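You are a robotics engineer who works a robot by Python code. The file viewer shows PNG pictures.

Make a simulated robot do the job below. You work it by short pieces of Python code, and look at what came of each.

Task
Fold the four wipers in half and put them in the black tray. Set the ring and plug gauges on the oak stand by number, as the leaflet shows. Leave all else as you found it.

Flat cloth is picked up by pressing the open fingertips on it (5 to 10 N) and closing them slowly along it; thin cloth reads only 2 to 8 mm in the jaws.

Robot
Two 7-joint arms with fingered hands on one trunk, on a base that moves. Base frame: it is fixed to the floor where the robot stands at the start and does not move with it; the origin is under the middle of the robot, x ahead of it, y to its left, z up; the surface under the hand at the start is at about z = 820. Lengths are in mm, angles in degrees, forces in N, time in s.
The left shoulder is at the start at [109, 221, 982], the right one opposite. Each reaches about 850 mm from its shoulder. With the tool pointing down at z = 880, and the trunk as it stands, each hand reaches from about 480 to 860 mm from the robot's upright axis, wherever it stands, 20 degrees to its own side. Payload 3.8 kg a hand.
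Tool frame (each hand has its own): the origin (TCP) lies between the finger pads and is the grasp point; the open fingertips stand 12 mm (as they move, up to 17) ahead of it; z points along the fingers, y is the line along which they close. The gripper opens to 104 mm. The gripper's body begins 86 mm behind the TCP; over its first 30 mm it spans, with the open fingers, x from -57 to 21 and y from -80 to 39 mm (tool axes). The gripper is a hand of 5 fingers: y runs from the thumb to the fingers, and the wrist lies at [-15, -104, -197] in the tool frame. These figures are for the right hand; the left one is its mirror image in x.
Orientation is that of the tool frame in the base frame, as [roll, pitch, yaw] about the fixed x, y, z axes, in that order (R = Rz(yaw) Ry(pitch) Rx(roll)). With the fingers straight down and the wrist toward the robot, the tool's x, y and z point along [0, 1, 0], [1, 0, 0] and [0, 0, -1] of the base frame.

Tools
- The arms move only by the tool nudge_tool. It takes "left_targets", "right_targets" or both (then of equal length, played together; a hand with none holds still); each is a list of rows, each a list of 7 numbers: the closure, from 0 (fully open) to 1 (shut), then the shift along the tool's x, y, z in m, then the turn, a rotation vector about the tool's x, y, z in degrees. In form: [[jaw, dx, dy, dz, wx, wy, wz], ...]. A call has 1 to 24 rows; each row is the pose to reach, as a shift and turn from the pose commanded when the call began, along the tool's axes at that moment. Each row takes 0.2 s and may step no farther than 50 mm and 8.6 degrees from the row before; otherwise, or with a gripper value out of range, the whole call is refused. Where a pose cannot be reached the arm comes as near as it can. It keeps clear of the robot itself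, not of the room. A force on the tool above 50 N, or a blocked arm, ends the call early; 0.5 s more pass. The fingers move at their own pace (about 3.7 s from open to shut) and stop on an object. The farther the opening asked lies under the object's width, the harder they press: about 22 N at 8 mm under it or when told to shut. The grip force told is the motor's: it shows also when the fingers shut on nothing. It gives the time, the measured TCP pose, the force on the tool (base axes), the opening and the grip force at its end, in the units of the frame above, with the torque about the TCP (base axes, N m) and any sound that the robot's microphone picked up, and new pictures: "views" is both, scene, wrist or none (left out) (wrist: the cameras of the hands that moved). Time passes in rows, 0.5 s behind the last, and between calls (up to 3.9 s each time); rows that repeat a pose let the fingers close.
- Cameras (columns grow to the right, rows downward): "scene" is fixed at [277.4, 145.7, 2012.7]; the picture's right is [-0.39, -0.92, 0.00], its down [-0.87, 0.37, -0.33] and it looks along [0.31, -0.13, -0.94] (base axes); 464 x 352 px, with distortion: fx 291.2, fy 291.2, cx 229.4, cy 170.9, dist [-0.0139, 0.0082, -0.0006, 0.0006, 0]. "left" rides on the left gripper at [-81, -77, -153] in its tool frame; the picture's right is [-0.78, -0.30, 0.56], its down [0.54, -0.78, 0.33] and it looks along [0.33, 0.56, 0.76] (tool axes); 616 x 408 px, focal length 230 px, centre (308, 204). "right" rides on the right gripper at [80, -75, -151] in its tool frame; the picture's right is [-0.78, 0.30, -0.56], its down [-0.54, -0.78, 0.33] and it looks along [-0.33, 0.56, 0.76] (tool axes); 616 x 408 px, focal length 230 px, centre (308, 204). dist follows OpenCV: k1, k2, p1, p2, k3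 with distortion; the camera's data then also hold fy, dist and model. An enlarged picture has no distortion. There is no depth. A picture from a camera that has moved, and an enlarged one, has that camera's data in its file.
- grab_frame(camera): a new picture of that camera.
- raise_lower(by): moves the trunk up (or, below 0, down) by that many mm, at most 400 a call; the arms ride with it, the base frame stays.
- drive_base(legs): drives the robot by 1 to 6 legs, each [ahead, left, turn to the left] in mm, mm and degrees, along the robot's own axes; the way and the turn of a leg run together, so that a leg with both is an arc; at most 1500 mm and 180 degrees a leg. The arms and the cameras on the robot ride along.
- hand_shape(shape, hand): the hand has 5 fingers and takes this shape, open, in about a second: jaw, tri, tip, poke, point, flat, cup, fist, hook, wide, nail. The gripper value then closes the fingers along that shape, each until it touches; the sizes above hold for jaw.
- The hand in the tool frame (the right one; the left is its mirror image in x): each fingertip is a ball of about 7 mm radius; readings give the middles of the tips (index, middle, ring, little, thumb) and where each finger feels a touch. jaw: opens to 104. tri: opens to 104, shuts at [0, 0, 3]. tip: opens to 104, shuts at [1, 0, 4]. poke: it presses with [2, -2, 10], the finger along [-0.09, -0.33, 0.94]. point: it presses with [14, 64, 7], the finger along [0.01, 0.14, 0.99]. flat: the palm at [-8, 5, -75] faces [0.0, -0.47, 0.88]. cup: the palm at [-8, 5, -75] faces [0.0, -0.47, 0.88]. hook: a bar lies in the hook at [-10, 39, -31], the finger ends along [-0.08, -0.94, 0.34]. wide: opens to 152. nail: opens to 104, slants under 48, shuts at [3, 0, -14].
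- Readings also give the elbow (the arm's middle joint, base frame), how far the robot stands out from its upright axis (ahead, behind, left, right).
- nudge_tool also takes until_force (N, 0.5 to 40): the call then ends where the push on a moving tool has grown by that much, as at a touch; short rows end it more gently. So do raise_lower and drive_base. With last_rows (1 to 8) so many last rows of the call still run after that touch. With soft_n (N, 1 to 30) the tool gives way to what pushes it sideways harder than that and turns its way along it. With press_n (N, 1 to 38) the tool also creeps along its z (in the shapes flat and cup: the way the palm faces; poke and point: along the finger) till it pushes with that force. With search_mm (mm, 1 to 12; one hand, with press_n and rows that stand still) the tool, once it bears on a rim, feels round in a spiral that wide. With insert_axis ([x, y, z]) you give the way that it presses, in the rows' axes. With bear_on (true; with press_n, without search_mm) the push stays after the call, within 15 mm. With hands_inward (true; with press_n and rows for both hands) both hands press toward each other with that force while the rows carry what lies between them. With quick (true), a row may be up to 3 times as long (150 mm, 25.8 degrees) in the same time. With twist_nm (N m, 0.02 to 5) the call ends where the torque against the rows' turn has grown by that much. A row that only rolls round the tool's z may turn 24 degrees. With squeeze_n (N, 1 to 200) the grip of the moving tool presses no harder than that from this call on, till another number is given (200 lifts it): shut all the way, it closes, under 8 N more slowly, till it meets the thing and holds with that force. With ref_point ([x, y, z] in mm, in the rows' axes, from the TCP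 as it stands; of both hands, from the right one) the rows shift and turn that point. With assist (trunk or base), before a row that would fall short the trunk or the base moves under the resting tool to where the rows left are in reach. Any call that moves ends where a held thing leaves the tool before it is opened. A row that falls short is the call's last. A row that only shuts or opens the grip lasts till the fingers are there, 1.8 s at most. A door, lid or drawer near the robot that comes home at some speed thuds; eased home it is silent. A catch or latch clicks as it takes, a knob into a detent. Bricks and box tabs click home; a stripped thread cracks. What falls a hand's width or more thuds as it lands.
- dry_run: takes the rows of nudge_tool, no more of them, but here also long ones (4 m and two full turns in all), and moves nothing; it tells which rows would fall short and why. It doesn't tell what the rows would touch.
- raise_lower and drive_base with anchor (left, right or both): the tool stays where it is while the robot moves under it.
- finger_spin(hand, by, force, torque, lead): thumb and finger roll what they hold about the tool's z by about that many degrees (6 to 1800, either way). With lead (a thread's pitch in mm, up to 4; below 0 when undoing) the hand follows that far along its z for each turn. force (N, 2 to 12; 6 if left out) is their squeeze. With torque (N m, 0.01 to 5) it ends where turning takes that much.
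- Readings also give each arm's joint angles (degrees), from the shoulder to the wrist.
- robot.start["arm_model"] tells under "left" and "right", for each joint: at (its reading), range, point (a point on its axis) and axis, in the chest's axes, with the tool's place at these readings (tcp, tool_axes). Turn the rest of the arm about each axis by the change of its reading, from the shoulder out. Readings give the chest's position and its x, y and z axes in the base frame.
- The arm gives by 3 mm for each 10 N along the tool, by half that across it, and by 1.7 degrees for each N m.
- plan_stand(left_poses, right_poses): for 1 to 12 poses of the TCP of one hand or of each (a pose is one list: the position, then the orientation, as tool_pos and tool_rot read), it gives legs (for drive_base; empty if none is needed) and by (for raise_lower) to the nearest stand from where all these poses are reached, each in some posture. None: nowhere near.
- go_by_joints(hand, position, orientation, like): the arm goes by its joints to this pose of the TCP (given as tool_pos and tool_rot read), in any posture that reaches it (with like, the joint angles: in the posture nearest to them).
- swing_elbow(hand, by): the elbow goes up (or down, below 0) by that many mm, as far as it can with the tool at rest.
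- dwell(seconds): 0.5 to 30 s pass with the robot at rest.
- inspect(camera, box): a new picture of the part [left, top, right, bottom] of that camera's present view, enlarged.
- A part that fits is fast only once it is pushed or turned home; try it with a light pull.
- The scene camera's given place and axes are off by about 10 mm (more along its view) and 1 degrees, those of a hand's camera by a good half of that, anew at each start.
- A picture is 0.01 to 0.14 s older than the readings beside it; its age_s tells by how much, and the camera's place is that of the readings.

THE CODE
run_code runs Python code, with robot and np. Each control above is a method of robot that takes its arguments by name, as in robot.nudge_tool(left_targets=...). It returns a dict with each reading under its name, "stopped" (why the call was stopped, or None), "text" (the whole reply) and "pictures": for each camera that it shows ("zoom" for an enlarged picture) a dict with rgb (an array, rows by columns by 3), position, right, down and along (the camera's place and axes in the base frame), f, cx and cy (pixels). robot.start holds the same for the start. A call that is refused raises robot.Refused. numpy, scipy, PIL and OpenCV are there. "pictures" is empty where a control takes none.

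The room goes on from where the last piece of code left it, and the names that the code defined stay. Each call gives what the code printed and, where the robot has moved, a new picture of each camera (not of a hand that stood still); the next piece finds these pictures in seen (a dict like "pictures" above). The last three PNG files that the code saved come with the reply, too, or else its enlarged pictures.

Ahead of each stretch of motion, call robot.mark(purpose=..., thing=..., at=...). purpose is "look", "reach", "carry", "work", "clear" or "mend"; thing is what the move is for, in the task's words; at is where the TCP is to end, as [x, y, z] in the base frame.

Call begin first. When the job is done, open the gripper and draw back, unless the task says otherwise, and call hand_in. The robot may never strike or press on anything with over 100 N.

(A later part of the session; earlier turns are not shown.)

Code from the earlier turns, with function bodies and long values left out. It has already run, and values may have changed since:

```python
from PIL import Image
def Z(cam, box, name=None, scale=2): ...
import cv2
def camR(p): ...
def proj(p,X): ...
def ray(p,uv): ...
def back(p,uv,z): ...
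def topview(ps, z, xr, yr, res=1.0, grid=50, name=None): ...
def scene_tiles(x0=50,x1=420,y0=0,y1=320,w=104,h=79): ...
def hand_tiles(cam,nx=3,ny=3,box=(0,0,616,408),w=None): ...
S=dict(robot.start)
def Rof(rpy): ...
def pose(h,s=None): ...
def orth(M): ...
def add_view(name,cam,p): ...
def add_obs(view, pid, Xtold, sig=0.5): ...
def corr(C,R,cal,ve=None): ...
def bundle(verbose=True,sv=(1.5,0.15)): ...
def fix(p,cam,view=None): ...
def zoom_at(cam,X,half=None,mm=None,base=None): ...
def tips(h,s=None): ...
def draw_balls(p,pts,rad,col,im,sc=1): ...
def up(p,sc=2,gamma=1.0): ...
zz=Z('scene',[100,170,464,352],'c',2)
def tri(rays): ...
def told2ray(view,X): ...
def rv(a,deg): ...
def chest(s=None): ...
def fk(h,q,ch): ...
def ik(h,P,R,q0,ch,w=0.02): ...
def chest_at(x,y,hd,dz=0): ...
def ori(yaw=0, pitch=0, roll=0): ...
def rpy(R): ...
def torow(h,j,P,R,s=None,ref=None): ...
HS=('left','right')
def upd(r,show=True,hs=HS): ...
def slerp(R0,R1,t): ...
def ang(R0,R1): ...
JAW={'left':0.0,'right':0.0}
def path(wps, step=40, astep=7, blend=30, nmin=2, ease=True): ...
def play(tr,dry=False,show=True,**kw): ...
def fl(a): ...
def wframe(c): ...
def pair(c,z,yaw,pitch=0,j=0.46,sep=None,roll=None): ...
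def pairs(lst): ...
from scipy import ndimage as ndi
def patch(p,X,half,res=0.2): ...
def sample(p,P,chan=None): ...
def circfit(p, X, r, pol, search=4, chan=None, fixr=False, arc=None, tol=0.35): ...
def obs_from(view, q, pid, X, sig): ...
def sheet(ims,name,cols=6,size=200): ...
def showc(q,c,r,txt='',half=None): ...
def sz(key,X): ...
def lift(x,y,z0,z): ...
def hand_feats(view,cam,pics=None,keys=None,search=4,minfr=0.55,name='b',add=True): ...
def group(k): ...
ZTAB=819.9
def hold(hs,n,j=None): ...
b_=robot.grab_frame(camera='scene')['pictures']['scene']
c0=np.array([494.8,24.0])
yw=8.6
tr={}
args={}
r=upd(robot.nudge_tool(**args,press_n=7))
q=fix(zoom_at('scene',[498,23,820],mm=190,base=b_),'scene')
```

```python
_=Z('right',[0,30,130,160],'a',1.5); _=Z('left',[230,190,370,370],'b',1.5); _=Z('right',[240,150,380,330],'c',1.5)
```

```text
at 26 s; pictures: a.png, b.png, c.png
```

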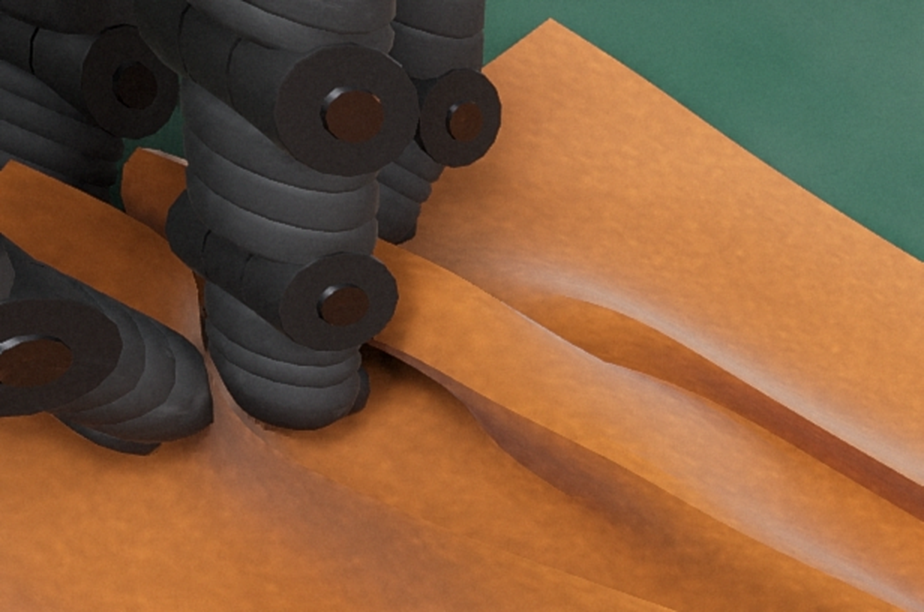

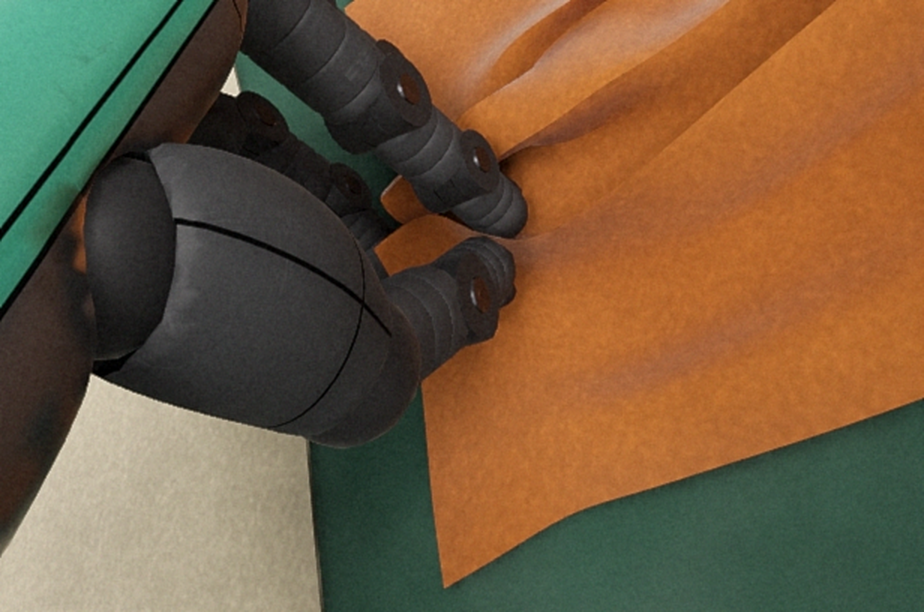

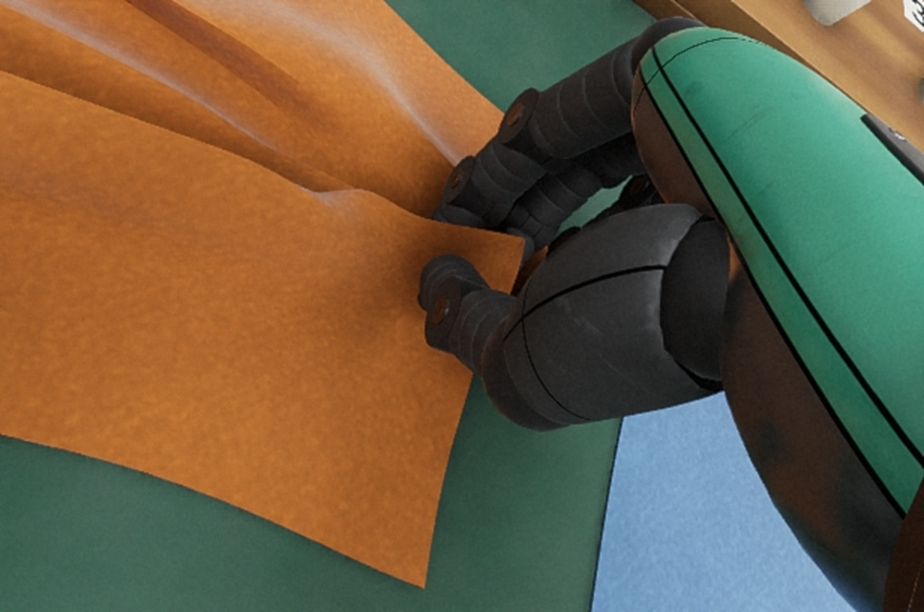

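```python
robot.mark(purpose='mend',thing='orange wiper',at=[495,24,832])
rows=[[0,0,0,0,0,0,0]]*3
r=upd(robot.nudge_tool(left_targets=rows,right_targets=rows,press_n=6)); JAW.update(left=0.0,right=0.0)
for h in HS: print(S[h+'_fingertips'],S[h+'_moment'])
def wtop(c,name='c',z=821,half=200):
    q=fix(zoom_at('scene',[c[0],c[1],820],mm=half,base=b_),'scene'); return topview(q,z,(int(c[0]-half),int(c[0]+half)),(int(c[1]-half),int(c[1]+half)),0.5,50,name)
_=wtop([500,25])
```

```text
t 27.5 stopped: None base [1.2, 1.2, 0.1] chest z 995.6
  left [481.5, 118.8, 831.0] [178.7, 3.6, 98.6] F [1.6, 0.7, 6.9] w 98.8 g 0.1 q [126, 56, -96, 138, 62, -86, 93]
  right [509.8, -70.5, 829.5] [179.2, -3.5, 98.7] F [0.6, 0.5, 7.8] w 102.9 g 0.1 q [119, 51, -90, 129, 63, -76, 75]
   left_mean force [-0.17, -0.17, 5.48]
   right_mean force [0.35, 0.38, 4.48]
   left joints allow a turn about the tool's z of [250.0, -90.0]
   right joints allow a turn about the tool's z of [110.0, -220.0]
[[-6.3, 64.6, 1.7], [10.1, 62.7, 2.9], [27.1, 60.2, 0.0], [43.4, 55.2, -18.1], [0.9, -58.9, 2.2]] [0.15, -0.39, 0.05]
[[6.3, 57.4, 3.0], [-10.5, 64.1, 3.6], [-28.0, 60.3, 0.3], [-43.4, 56.1, -18.2], [0.5, -61.7, 0.7]] [-0.09, -0.09, -0.02]
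at 28 s; pictures: scene, right, left, c.png
```

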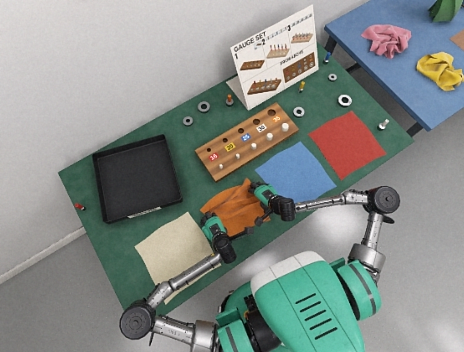

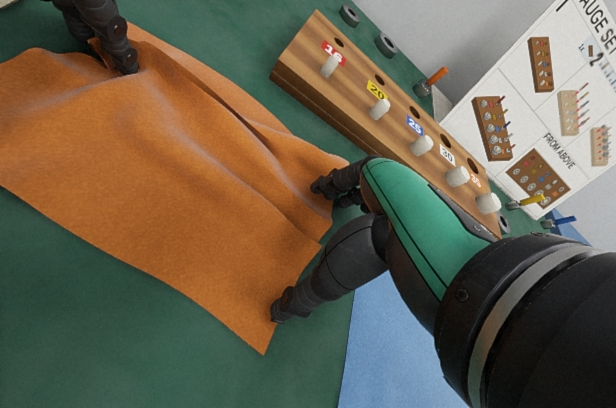

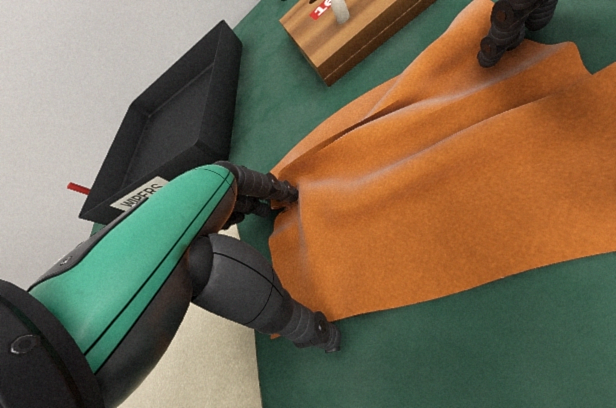

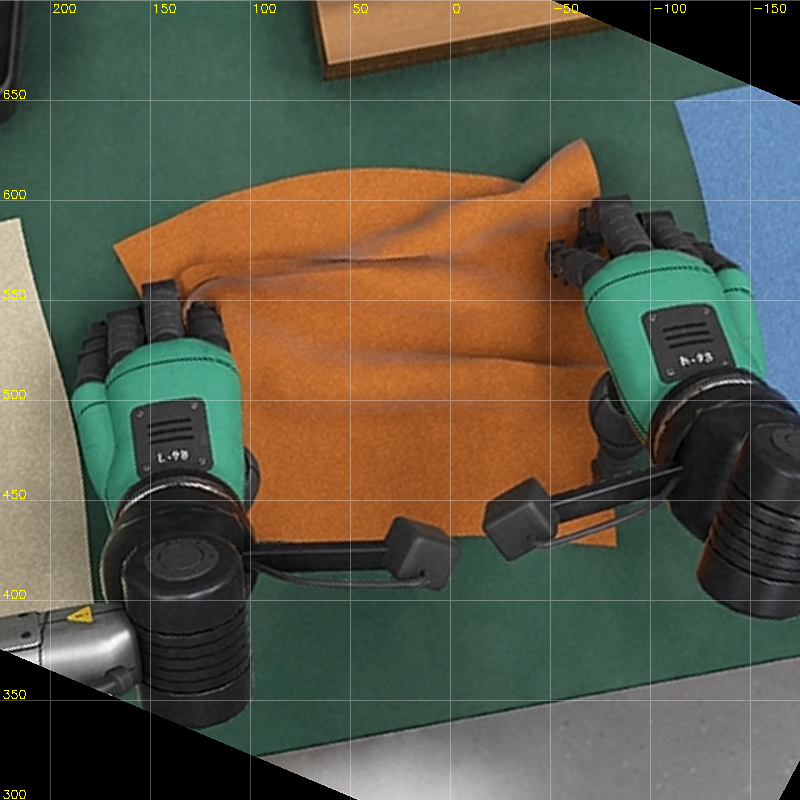

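```python
robot.mark(purpose='mend',thing='orange wiper',at=[495,24,875])
tr={}
for h,sg in (('left',1),('right',-1)):
    p,R=pose(h); tr[h]=[(0,p+[0,0,d],rv([1,0,0],-sg*2.5*d/45)@R) for d in (5,15,30,41,45)]
r=play(tr)
for h in HS: r=upd(robot.hand_shape(shape='tip',hand=h),False)
for h in HS: print(S[h+'_fingertips'],S[h+'_width'])
_=wtop([500,25])
for h,nm in (('left','a'),('right','b')): Image.fromarray(up(robot.grab_frame(camera=h)['pictures'][h],1.5)).save(nm+'.png')
```

```text
t 29.7 stopped: None base [1.1, 1.2, 0.1] chest z 995.4
  left [481.6, 119.0, 872.3] [179.8, 6.1, 98.7] F [0.3, -0.3, 0.0] w 98.8 g 0.1 q [129, 58, -90, 136, 71, -86, 89]
  right [509.8, -70.6, 870.9] [179.1, -5.9, 98.7] F [0.2, 0.2, 0.1] w 98.0 g 0.0 q [121, 52, -85, 128, 70, -78, 72]
   left joints allow a turn about the tool's z of [240.0, -120.0]
   right joints allow a turn about the tool's z of [140.0, -220.0]
[[0.2, 57.9, 2.0], [8.7, -3.8, -46.5], [24.8, -7.9, -55.3], [35.1, -7.4, -62.1], [0.9, -58.9, 2.2]] 92.6
[[1.2, 58.4, 1.5], [-8.6, -2.8, -44.1], [-26.4, -8.1, -49.9], [-37.3, -9.2, -55.8], [-0.3, -60.0, 1.5]] 92.1
at 34 s; pictures: scene, right, left, c.png, a.png, b.png
```

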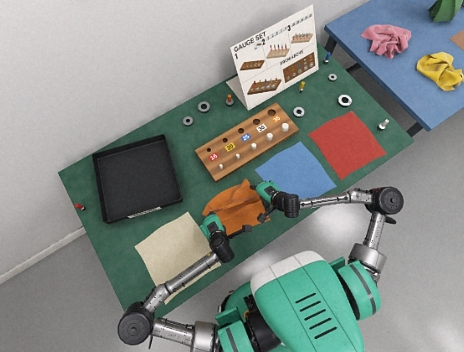

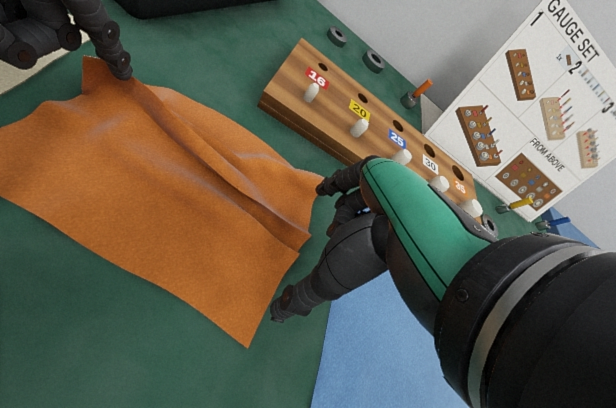

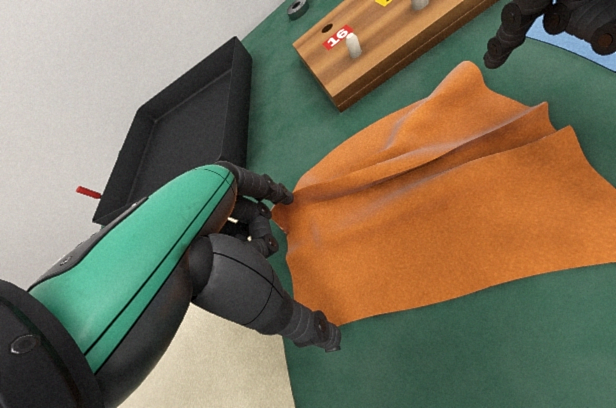

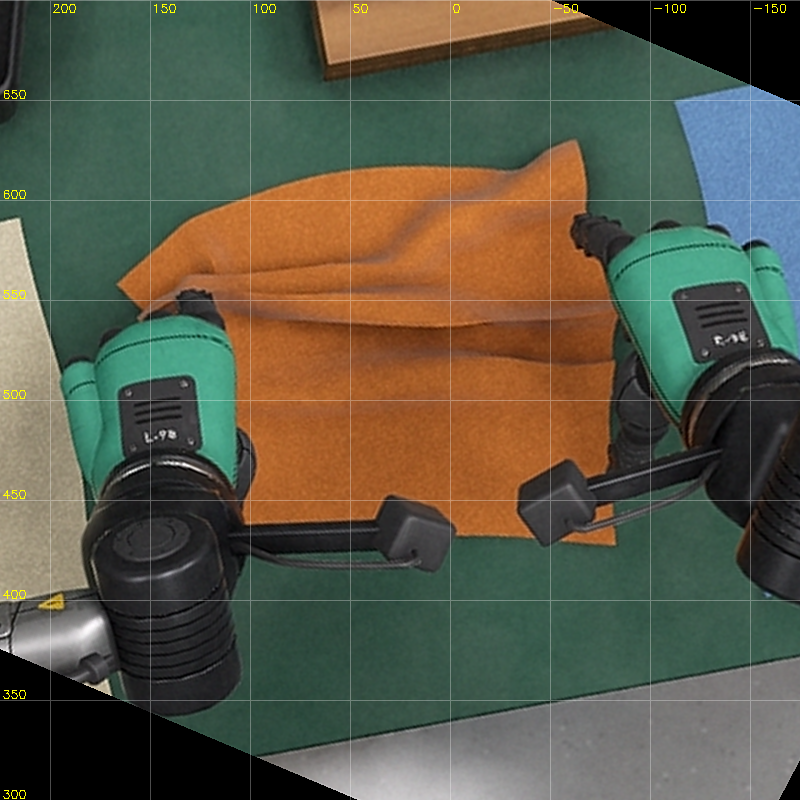

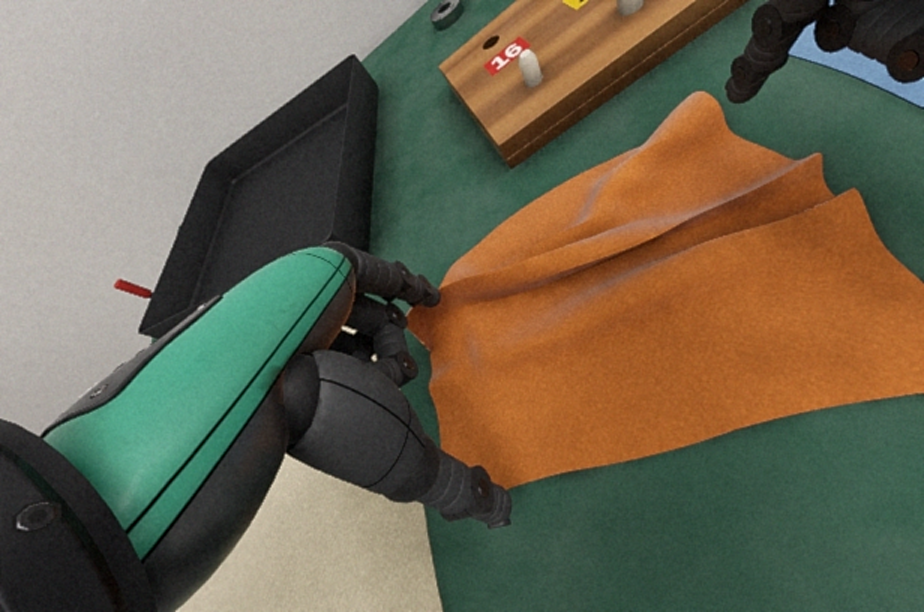

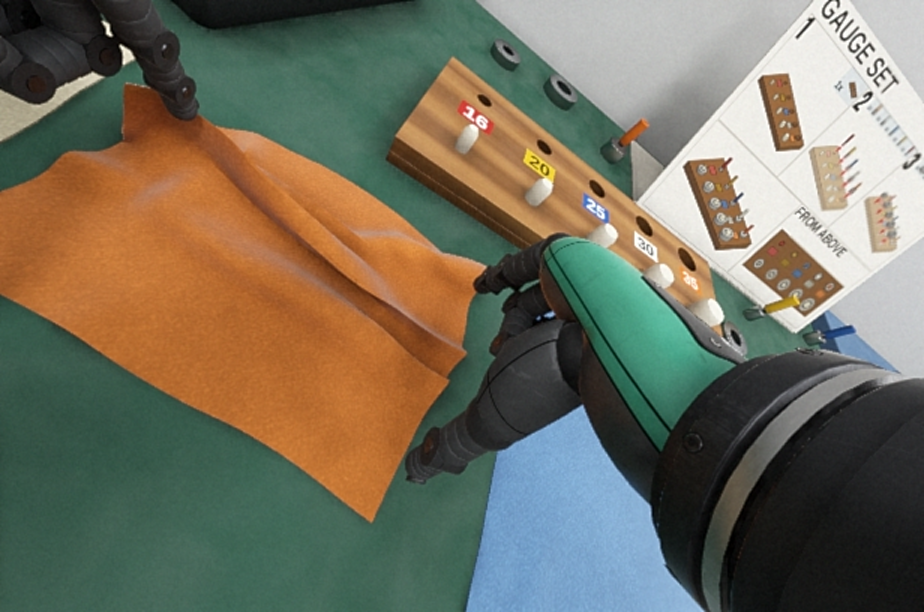

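```python
zr=Z('right',[0,20,200,152],'a',1.5); zl=Z('left',[430,40,616,220],'b',1.5); zl2=Z('left',[220,150,400,330],'c',1.5)
print([(z['f'],z['rgb'].shape) for z in (zr,zl,zl2)])
```

```text
[(708.8, (408, 616, 3)), (521.6, (408, 616, 3)), (521.6, (408, 616, 3))]
at 37 s; pictures: a.png, b.png, c.png
```

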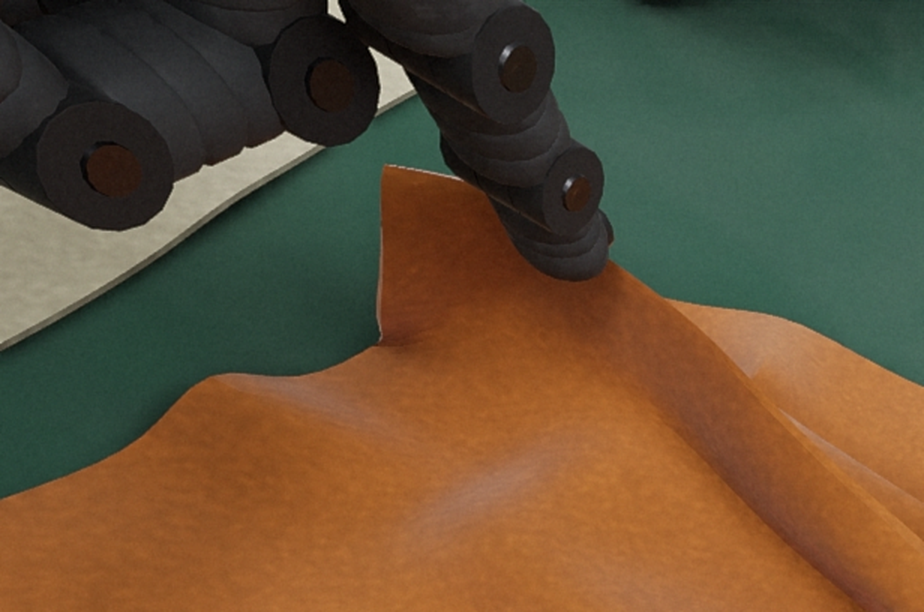

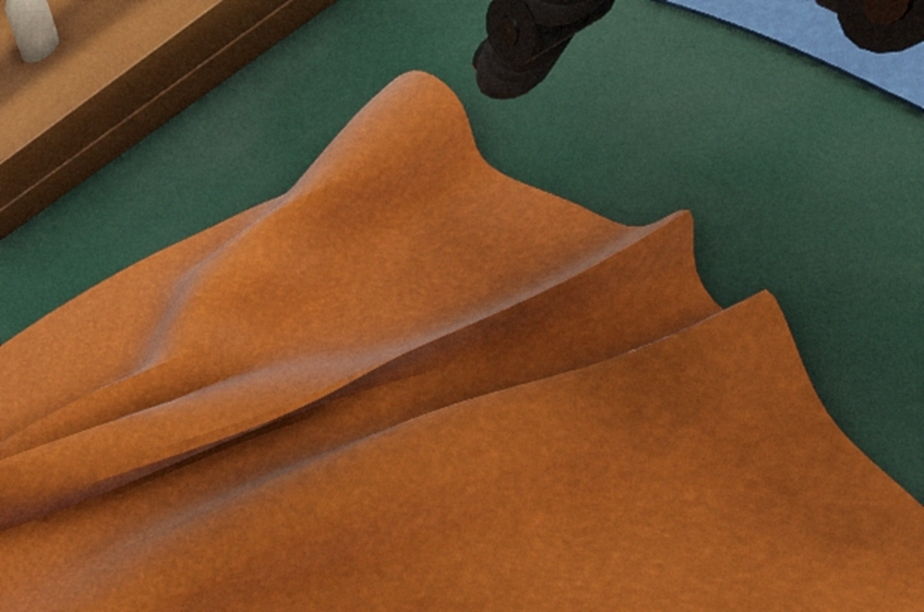

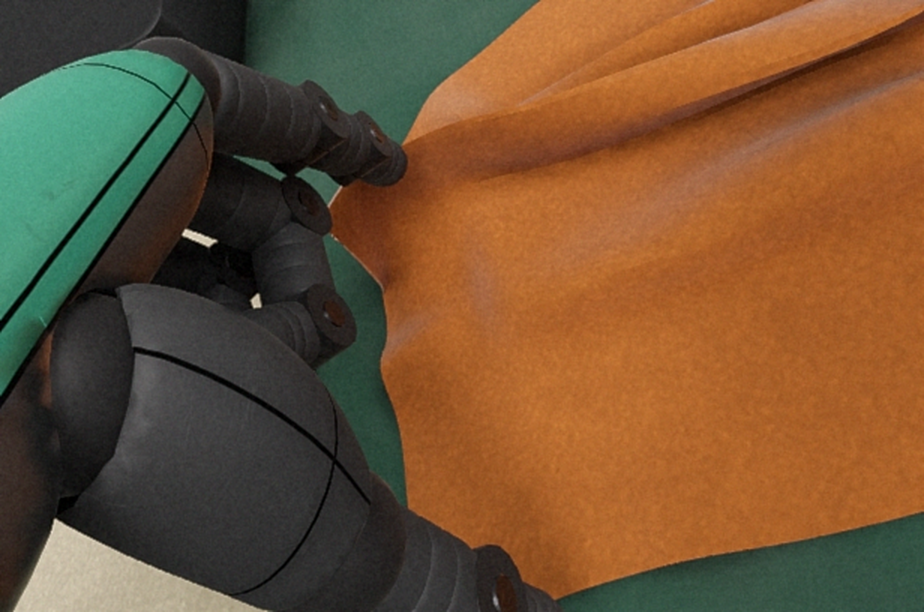

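```python
def rz(z,cam,uv,sc=1.5):
    q=fix(z,cam); return q['position'],ray(q,(np.array(uv,float)+0.5)/sc-0.5)
Cs=fix(b_,'scene')['position']
def rs(x,y,z=821):
    d=np.array([x,y,z])-Cs; return Cs,d/np.linalg.norm(d)
fr_=robot.grab_frame(camera='right')['pictures']['right']; fl_=robot.grab_frame(camera='left')['pictures']['left']
print('R c1',tri([rz(zl,'left',(767,290)),rz(fr_,'right',(449,378)),rs(519.5,-82)]))
print('R c2',tri([rz(zl,'left',(688,210)),rz(fr_,'right',(466,353))]))
print('R corner',tri([rz(fr_,'right',(372,521)),rs(427.5,-82.5)]))
print('R c3',tri([rz(zl,'left',(420,72)),rs(628,-62)]))
print('L top',tri([rz(zr,'right',(385,165)),rs(541,156)]),tri([rz(zr,'right',(385,165)),rz(zl2,'left',(331,232))]))
print('L base',tri([rz(zr,'right',(380,345)),rz(zl2,'left',(385,290))]))
print('L small',tri([rz(zr,'right',(215,376)),rz(zl2,'left',(382,360))]))
_=topview([fix(p,'left') for p in hand_tiles('left',2,2)],821,(330,700),(-150,230),0.5,50,'a')
_=topview([fix(p,'right') for p in hand_tiles('right',2,2)],821,(330,700),(-150,230),0.5,50,'b')
```

```text
R c1 (array([516.2, -78.7, 837.2]), [0.4766756682724619, 0.4735574637402729, 0.1606534468112052])
R c2 (array([542.1, -81.7, 834.4]), [0.30182610656512804, 0.30182610656515124])
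R corner (array([427.4, -82.1, 824. ]), [0.261243462556921, 0.2612434625568])
R c3 (array([623.3, -63. , 831.9]), [3.2590331039149105, 3.2590331039149003])
L top (array([530.7, 156.2, 862.2]), [1.3954493312101868, 1.395449331210354]) (array([521.3, 146.2, 871.8]), [1.4810288433148244, 1.4810288433149805])
L base (array([518.8, 155.6, 829.9]), [0.5747687162922183, 0.5747687162920526])
L small (array([493.4, 154.6, 838. ]), [1.1732626066183134, 1.1732626066183744])
at 42 s; pictures: a.png, b.png
```

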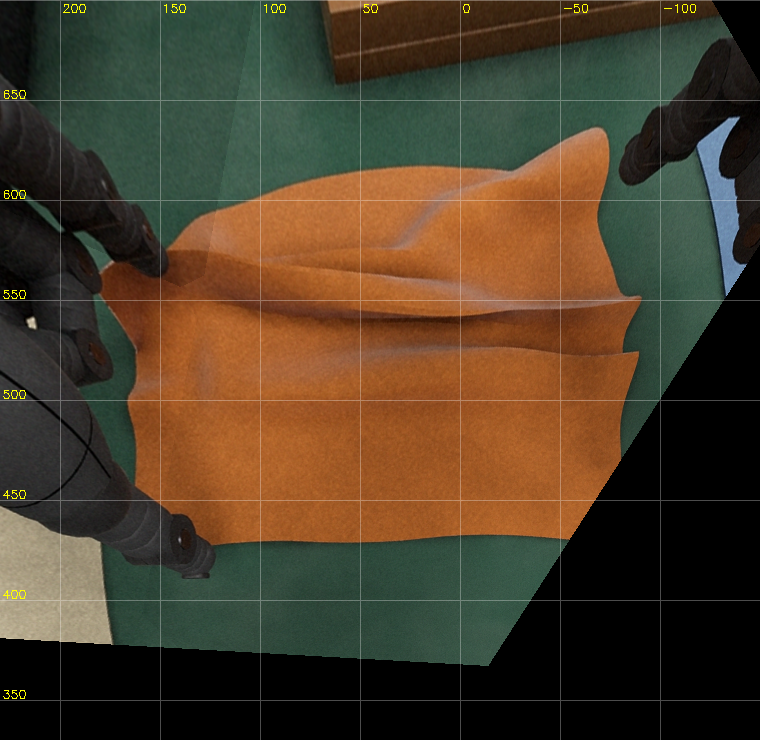

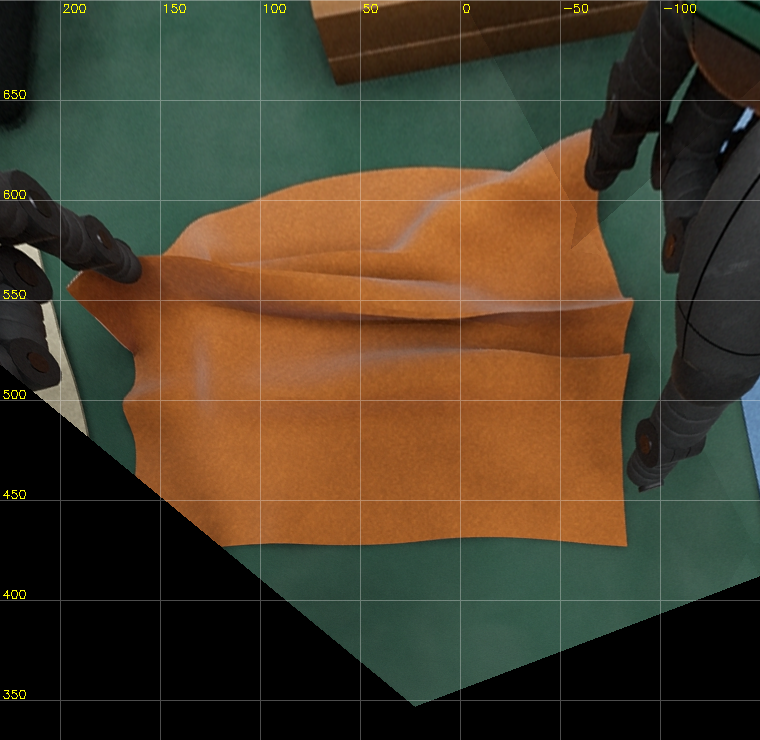

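```python
def sweep(qs,xr,yr,zs,res=0.5,win=9):
    xs=np.arange(xr[1],xr[0],-res); ys=np.arange(yr[1],yr[0],-res); Y,X=np.meshgrid(ys,xs)
    gs=[]
    for q in qs:
        g=np.log(q['rgb'].astype(np.float32).mean(2)+8); gs.append(g)
    sc=[]
    for z in zs:
        P=np.stack([X,Y,np.full_like(X,z)],-1); ims=[]
        for q,g in zip(qs,gs):
            uv=proj(q,P).astype(np.float32); a=cv2.remap(g,uv[...,0],uv[...,1],cv2.INTER_LINEAR)
            a=cv2.GaussianBlur(a,(0,0),0.9)-cv2.GaussianBlur(a,(0,0),3); a=np.clip(a,-0.02,0.02); ims.append(a)
        G=lambda a: cv2.GaussianBlur(a,(0,0),win/2)
        sc.append(G(ims[0]*ims[1])/np.sqrt(G(ims[0]**2)*G(ims[1]**2)+1e-12))
    sc=ndi.uniform_filter1d(np.array(sc),2,axis=0); return xs,ys,np.array(zs)[sc.argmax(0)],sc.max(0),sc
import matplotlib; matplotlib.use('Agg'); import matplotlib.pyplot as plt
fig,ax=plt.subplots(2,3,figsize=(16,9))
for row,(C,ysel) in enumerate((([540,125,835],(135,120)),([540,-55,830],(-62,-48)))):
    qs=[fix(zoom_at(h,C,mm=60),h) for h in HS]; zs=np.arange(816,870,0.5)
    xs,ys,zb,cf,sc=sweep(qs,(C[0]-60,C[0]+60),(C[1]-40,C[1]+40),zs)
    m=ax[row,0].imshow(np.where(cf>0.45,zb,np.nan),extent=(ys[0],ys[-1],xs[-1],xs[0]),vmin=820,vmax=860,cmap='turbo'); plt.colorbar(m)
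    for k,y in enumerate(ysel):
        j=np.argmin(abs(ys-y)); ax[row,k+1].imshow(sc[::-1,::-1,j-5:j+6].mean(2),extent=(xs[-1],xs[0],zs[0],zs[-1]),vmin=0,vmax=0.7); ax[row,k+1].set_title('y=%d'%y)
plt.tight_layout(); plt.savefig('a.png',dpi=90); plt.close()
zz=zoom_at('scene',[550,110,835],mm=55,base=b_); _=topview(fix(zz,'scene'),835,(490,610),(50,180),0.2,10,'b')
```

```text
Traceback (most recent call last):
  File "code29", line 16, in <module>
    import matplotlib; matplotlib.use('Agg'); import matplotlib.pyplot as plt
    ^^^^^^^^^^^^^^^^^
ModuleNotFoundError: No module named 'matplotlib'
at 42 s; pictures: none, as the robot has not moved
```

```python
def prof(sc,xs,ys,zs,y,w=5,k=3):
    j=np.argmin(abs(ys-y)); a=sc[::-1,::-1,max(0,j-w):j+w+1].mean(2)
    im=cv2.applyColorMap(np.clip(a/0.7*255,0,255).astype(np.uint8),cv2.COLORMAP_TURBO)[...,::-1]
    im=cv2.resize(im,None,fx=k,fy=k,interpolation=cv2.INTER_LINEAR); dx=abs(xs[1]-xs[0]); dz=zs[1]-zs[0]
    for gx in range(int(np.ceil(xs[-1]/10))*10,int(xs[0]),10):
        u=int((gx-xs[-1])/dx*k); cv2.line(im,(u,im.shape[0]-8),(u,im.shape[0]),(255,255,255),1); cv2.putText(im,str(gx),(u-12,im.shape[0]-10),0,0.4,(255,255,255),1)
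    for gz in range(820,int(zs[-1]),10):
        v=int((zs[-1]-gz)/dz*k); cv2.line(im,(0,v),(im.shape[1],v),(200,200,200),1); cv2.putText(im,str(gz),(2,v-2),0,0.4,(255,255,255),1)
    cv2.putText(im,'y=%d'%y,(300,15),0,0.6,(255,255,255),2); return im
rows_=[]
for C,ysel in (([540,125,835],(135,118)),([540,-55,830],(-62,-48))):
    qs=[fix(zoom_at(h,C,mm=60),h) for h in HS]; zs=np.arange(812,870,0.5)
    xs,ys,zb,cf,sc=sweep(qs,(C[0]-60,C[0]+60),(C[1]-40,C[1]+40),zs)
    rows_.append(np.hstack([prof(sc,xs,ys,zs,y) for y in ysel]))
Image.fromarray(np.vstack(rows_)).save('a.png')
zz=zoom_at('scene',[550,110,835],mm=55,base=b_); _=topview(fix(zz,'scene'),835,(490,610),(50,180),0.2,10,'b')
```

```text
at 47 s; pictures: a.png, b.png
```

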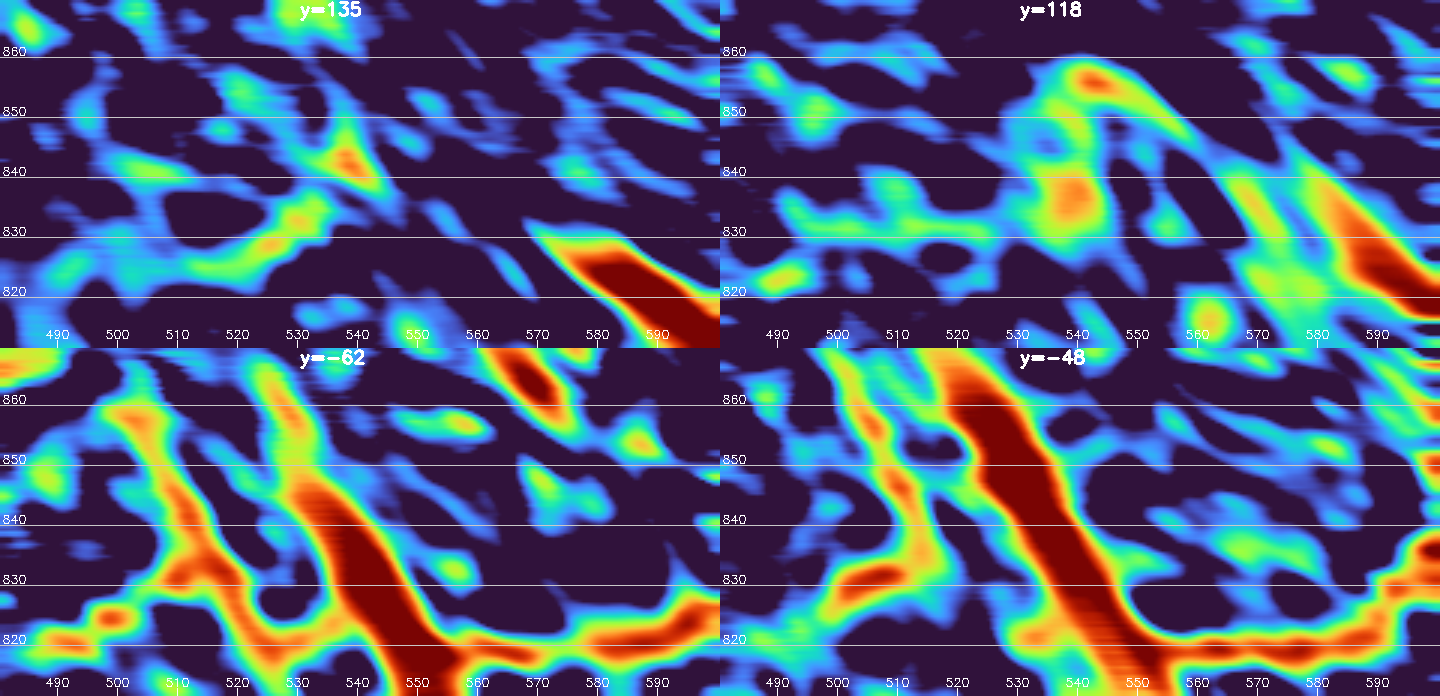

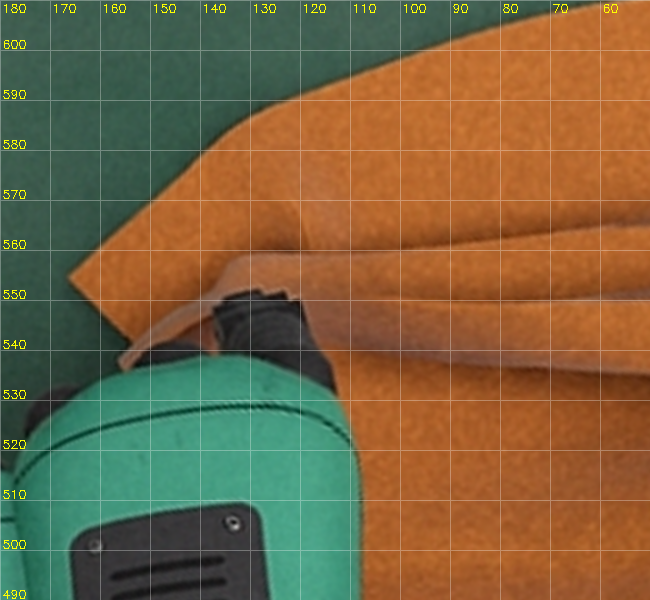

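```python
robot.mark(purpose='reach',thing='orange wiper',at=[544,33,836])
RL=ori(1,0,-6); RR=ori(1,0,6)
PL=np.array([546,128,845.]); PR=np.array([542.5,-62,834.])
tr={'left':[], 'right':[]}
N=12
for h,P,R,j,zt in (('left',PL,RL,0.60,886),('right',PR,RR,0.78,868)):
    p,R0=pose(h)
    for i in range(1,N+1):
        t=i/N; s=3*t*t-2*t**3; Q=p+(P-p)*s; Q[2]=p[2]+(zt-p[2])*min(1,t*3)
        tr[h].append((min(j,0.062*i),Q,slerp(R0,R,s)))
    for t in (0.15,0.4,0.65,0.87,1.0):
        tr[h].append((j,np.array([P[0],P[1],zt+(P[2]-zt)*t]),R))
r=play(tr)
for h in HS: print(S[h+'_fingertips'],tips(h)[[0,4]])
zr=Z('right',[0,20,220,200],'a',1.5); zl=Z('left',[400,0,616,200],'b',1.5); zl2=Z('right',[240,150,400,310],'c',1.5)
```

```text
t 51.4 stopped: None base [1.1, 1.2, 0.1] chest z 996.0
  left [546.0, 128.1, 844.6] [-179.6, 5.8, 91.1] F [0.1, 0.0, 0.7] w 40.8 g 0.1 q [124, 57, -93, 124, 67, -75, 74]
  right [542.4, -61.6, 833.7] [-179.9, -6.1, 91.0] F [0.4, 0.5, 0.4] w 24.3 g 0.0 q [118, 46, -89, 122, 63, -78, 80]
   left joints allow a turn about the tool's z of [220.0, -140.0]
   right joints allow a turn about the tool's z of [130.0, -220.0]
[[0.3, 27.8, 4.0], [8.7, -3.8, -46.5], [24.5, -6.5, -55.1], [35.1, -7.4, -62.1], [-0.4, -28.9, 3.1]] [[573.8 128.5 840.4]
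 [517.1 126.9 841.8]]
[[-0.4, 17.0, 4.3], [-8.8, -3.6, -47.3], [-25.3, -7.0, -55.6], [-35.6, -8.1, -62.2], [0.4, -20.0, 2.6]] [[559.4 -61.2 829.4]
 [522.4 -61.3 831.2]]
at 51 s; pictures: scene, right, left, a.png, b.png, c.png
```

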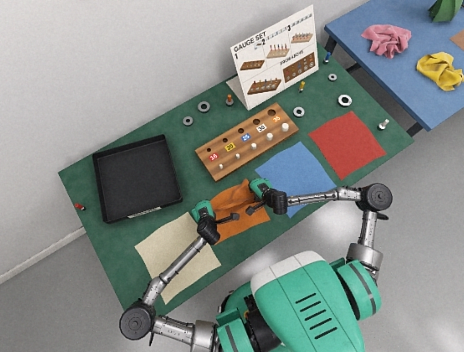

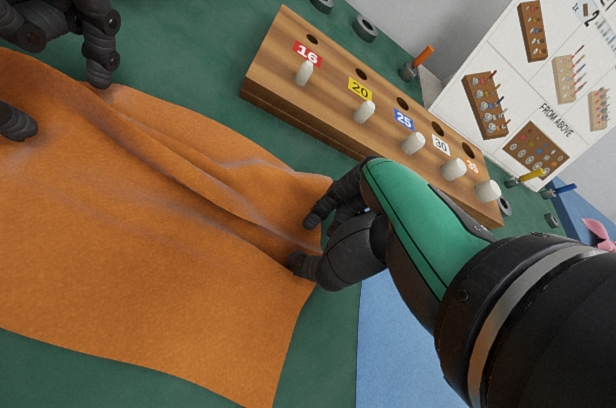

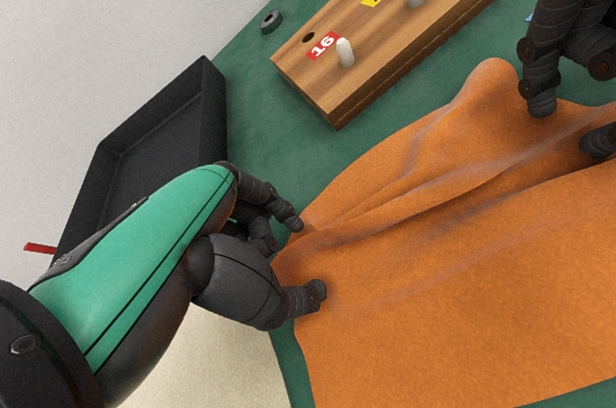

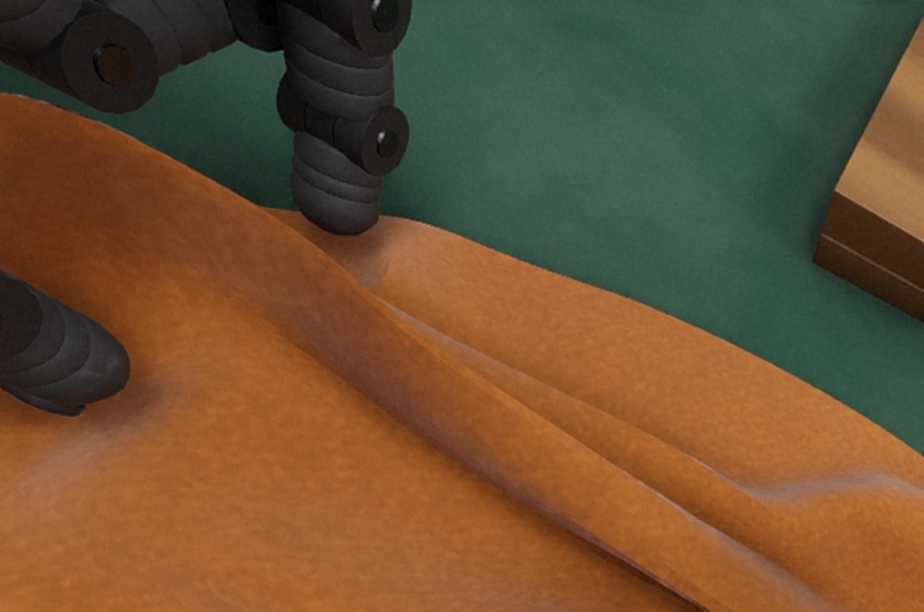

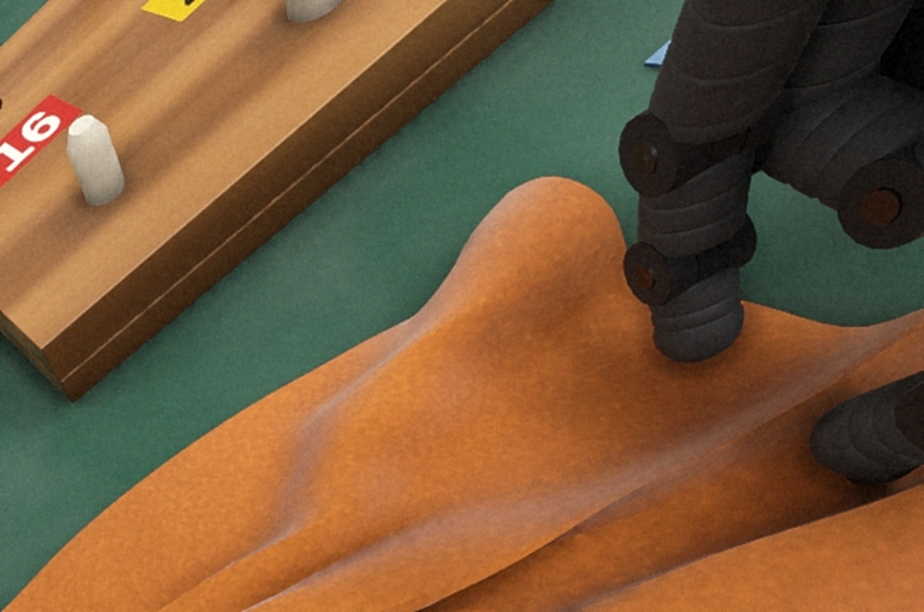

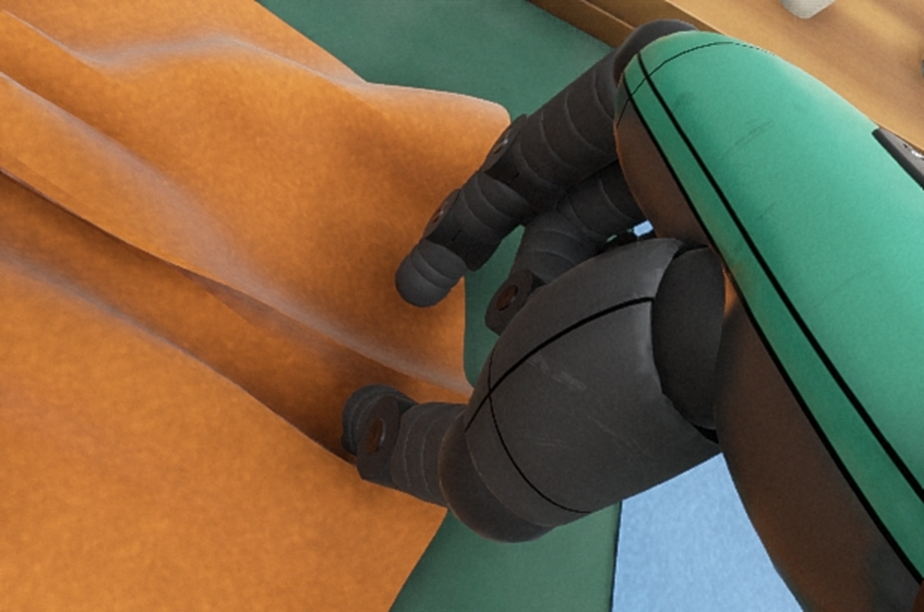

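```python
robot.mark(purpose='work',thing='orange wiper',at=[543,33,900])
tr={}
for h,d in (('left',[-3,0,-2]),('right',[0,0,-4])):
    p,R=pose(h); tr[h]=[(JAW[h],p+d,R)]*2+[(1.0,p+d,R)]*3
r=play(tr)
if not r['stopped'] and min(S['left_grasp_force'],S['right_grasp_force'])>5:
    for h in HS: print(S[h+'_fingertips'])
    tr=path({'left':[(1.0,[543,128,905],RL)],'right':[(1.0,[542.5,-62,900],RR)]},step=12)
    r=play(tr)
for h in HS: print(S[h+'_fingertips'])
_=wtop([520,25])
```

```text
t 54.6 stopped: None base [1.1, 1.2, 0.1] chest z 996.0
  left [542.4, 128.0, 843.2] [-179.7, 5.8, 91.1] F [0.2, -0.1, 1.0] w 0.0 g 22.2 q [124, 58, -93, 125, 67, -75, 74]
  right [541.4, -61.0, 830.9] [-179.9, -6.2, 91.0] F [-1.1, 1.7, 3.0] w 0.0 g 22.5 q [118, 46, -90, 122, 62, -78, 80]
   left_mean force [0.21, -0.07, 0.65]
   right_mean force [-0.85, 0.41, 4.45]
   left joints allow a turn about the tool's z of [220.0, -140.0]
   right joints allow a turn about the tool's z of [130.0, -220.0]
[[-1.5, 2.5, 4.2], [9.2, -2.6, -57.0], [25.7, -5.6, -64.7], [36.1, -5.8, -69.2], [0.3, -10.8, 3.0]]
[[3.3, -4.0, 2.3], [-8.8, -3.3, -57.5], [-24.5, -4.9, -65.5], [-37.4, -5.8, -70.2], [-7.3, -9.0, 0.8]]
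t 55.8 stopped: stopped in row 4 (right hand): the held thing left the tool; the commanded pose is now the measured one base [1.1, 1.2, 0.1] chest z 995.6
  left [543.0, 127.9, 871.7] [179.9, 6.0, 91.1] F [0.1, 0.1, 0.2] w 0.0 g 22.0 q [126, 57, -91, 124, 70, -77, 73]
  right [542.2, -62.2, 862.1] [-179.9, -6.1, 91.0] F [0.2, 0.5, 0.1] w 0.0 g 19.5 q [121, 46, -88, 121, 67, -80, 79]
   left joints allow a turn about the tool's z of [220.0, -140.0]
   right joints allow a turn about the tool's z of [140.0, -220.0]
   stopped in row 4 (right hand) the held thing left the tool; the commanded pose is now the measured one
[[-1.5, 2.5, 4.2], [9.0, -1.8, -57.9], [23.9, -4.2, -65.3], [37.1, -6.4, -71.3], [0.3, -10.8, 3.0]]
[[4.6, -16.4, -5.0], [-8.7, -1.2, -58.9], [-25.2, -3.9, -65.5], [-36.7, -4.5, -69.9], [-6.3, 6.0, -3.8]]
at 56 s; pictures: scene, right, left, c.png
```

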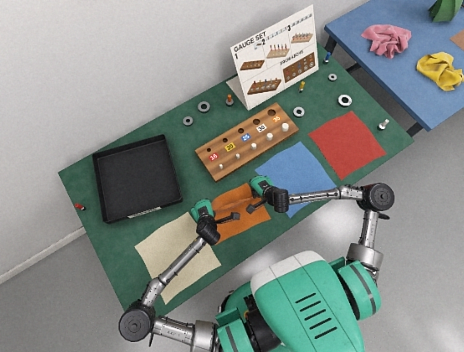

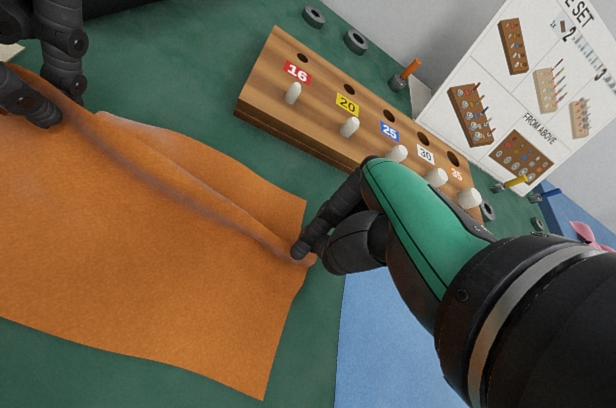

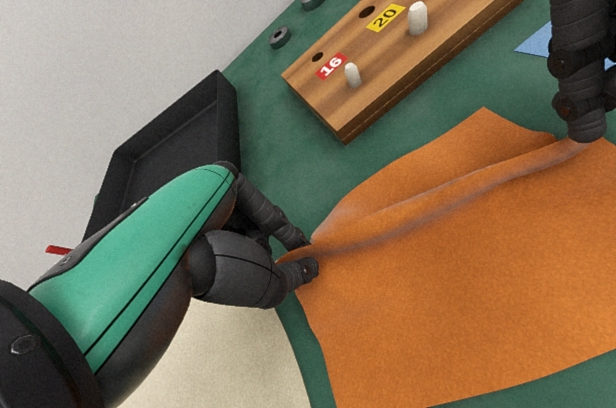

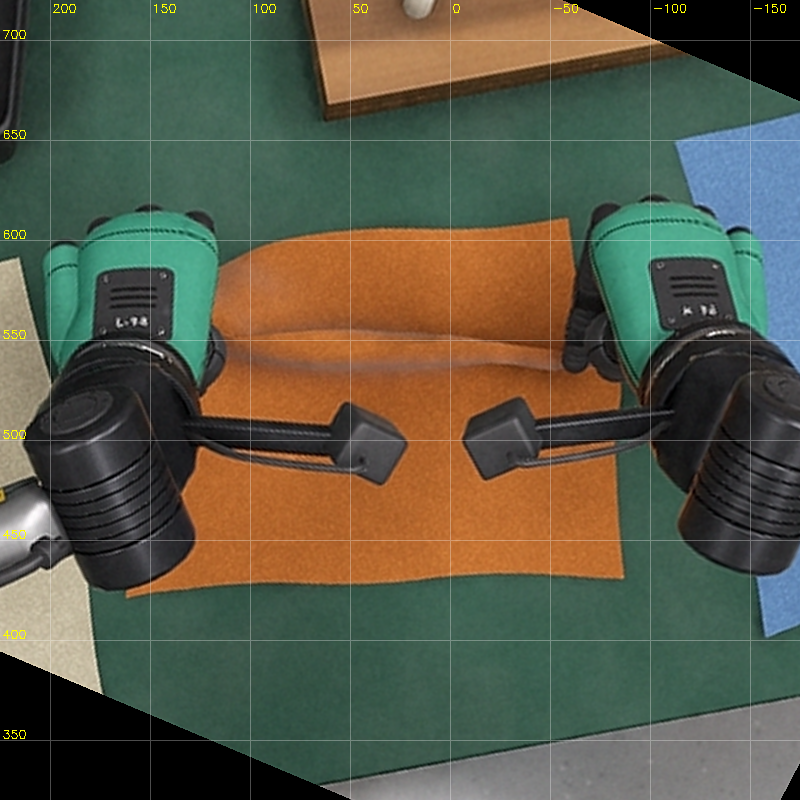

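```python
zr=Z('right',[220,170,380,330],'a',1.5); zl=Z('left',[470,60,616,220],'b',1.5)
rows_=[]
qs=[fix(zoom_at(h,[540,-35,835],mm=60),h) for h in HS]; zs=np.arange(812,870,0.5)
xs,ys,zb,cf,sc=sweep(qs,(480,600),(-75,5),zs)
Image.fromarray(np.vstack([prof(sc,xs,ys,zs,y) for y in (-50,-30)])).save('c.png')
```

```text
at 56 s; pictures: a.png, b.png, c.png
```

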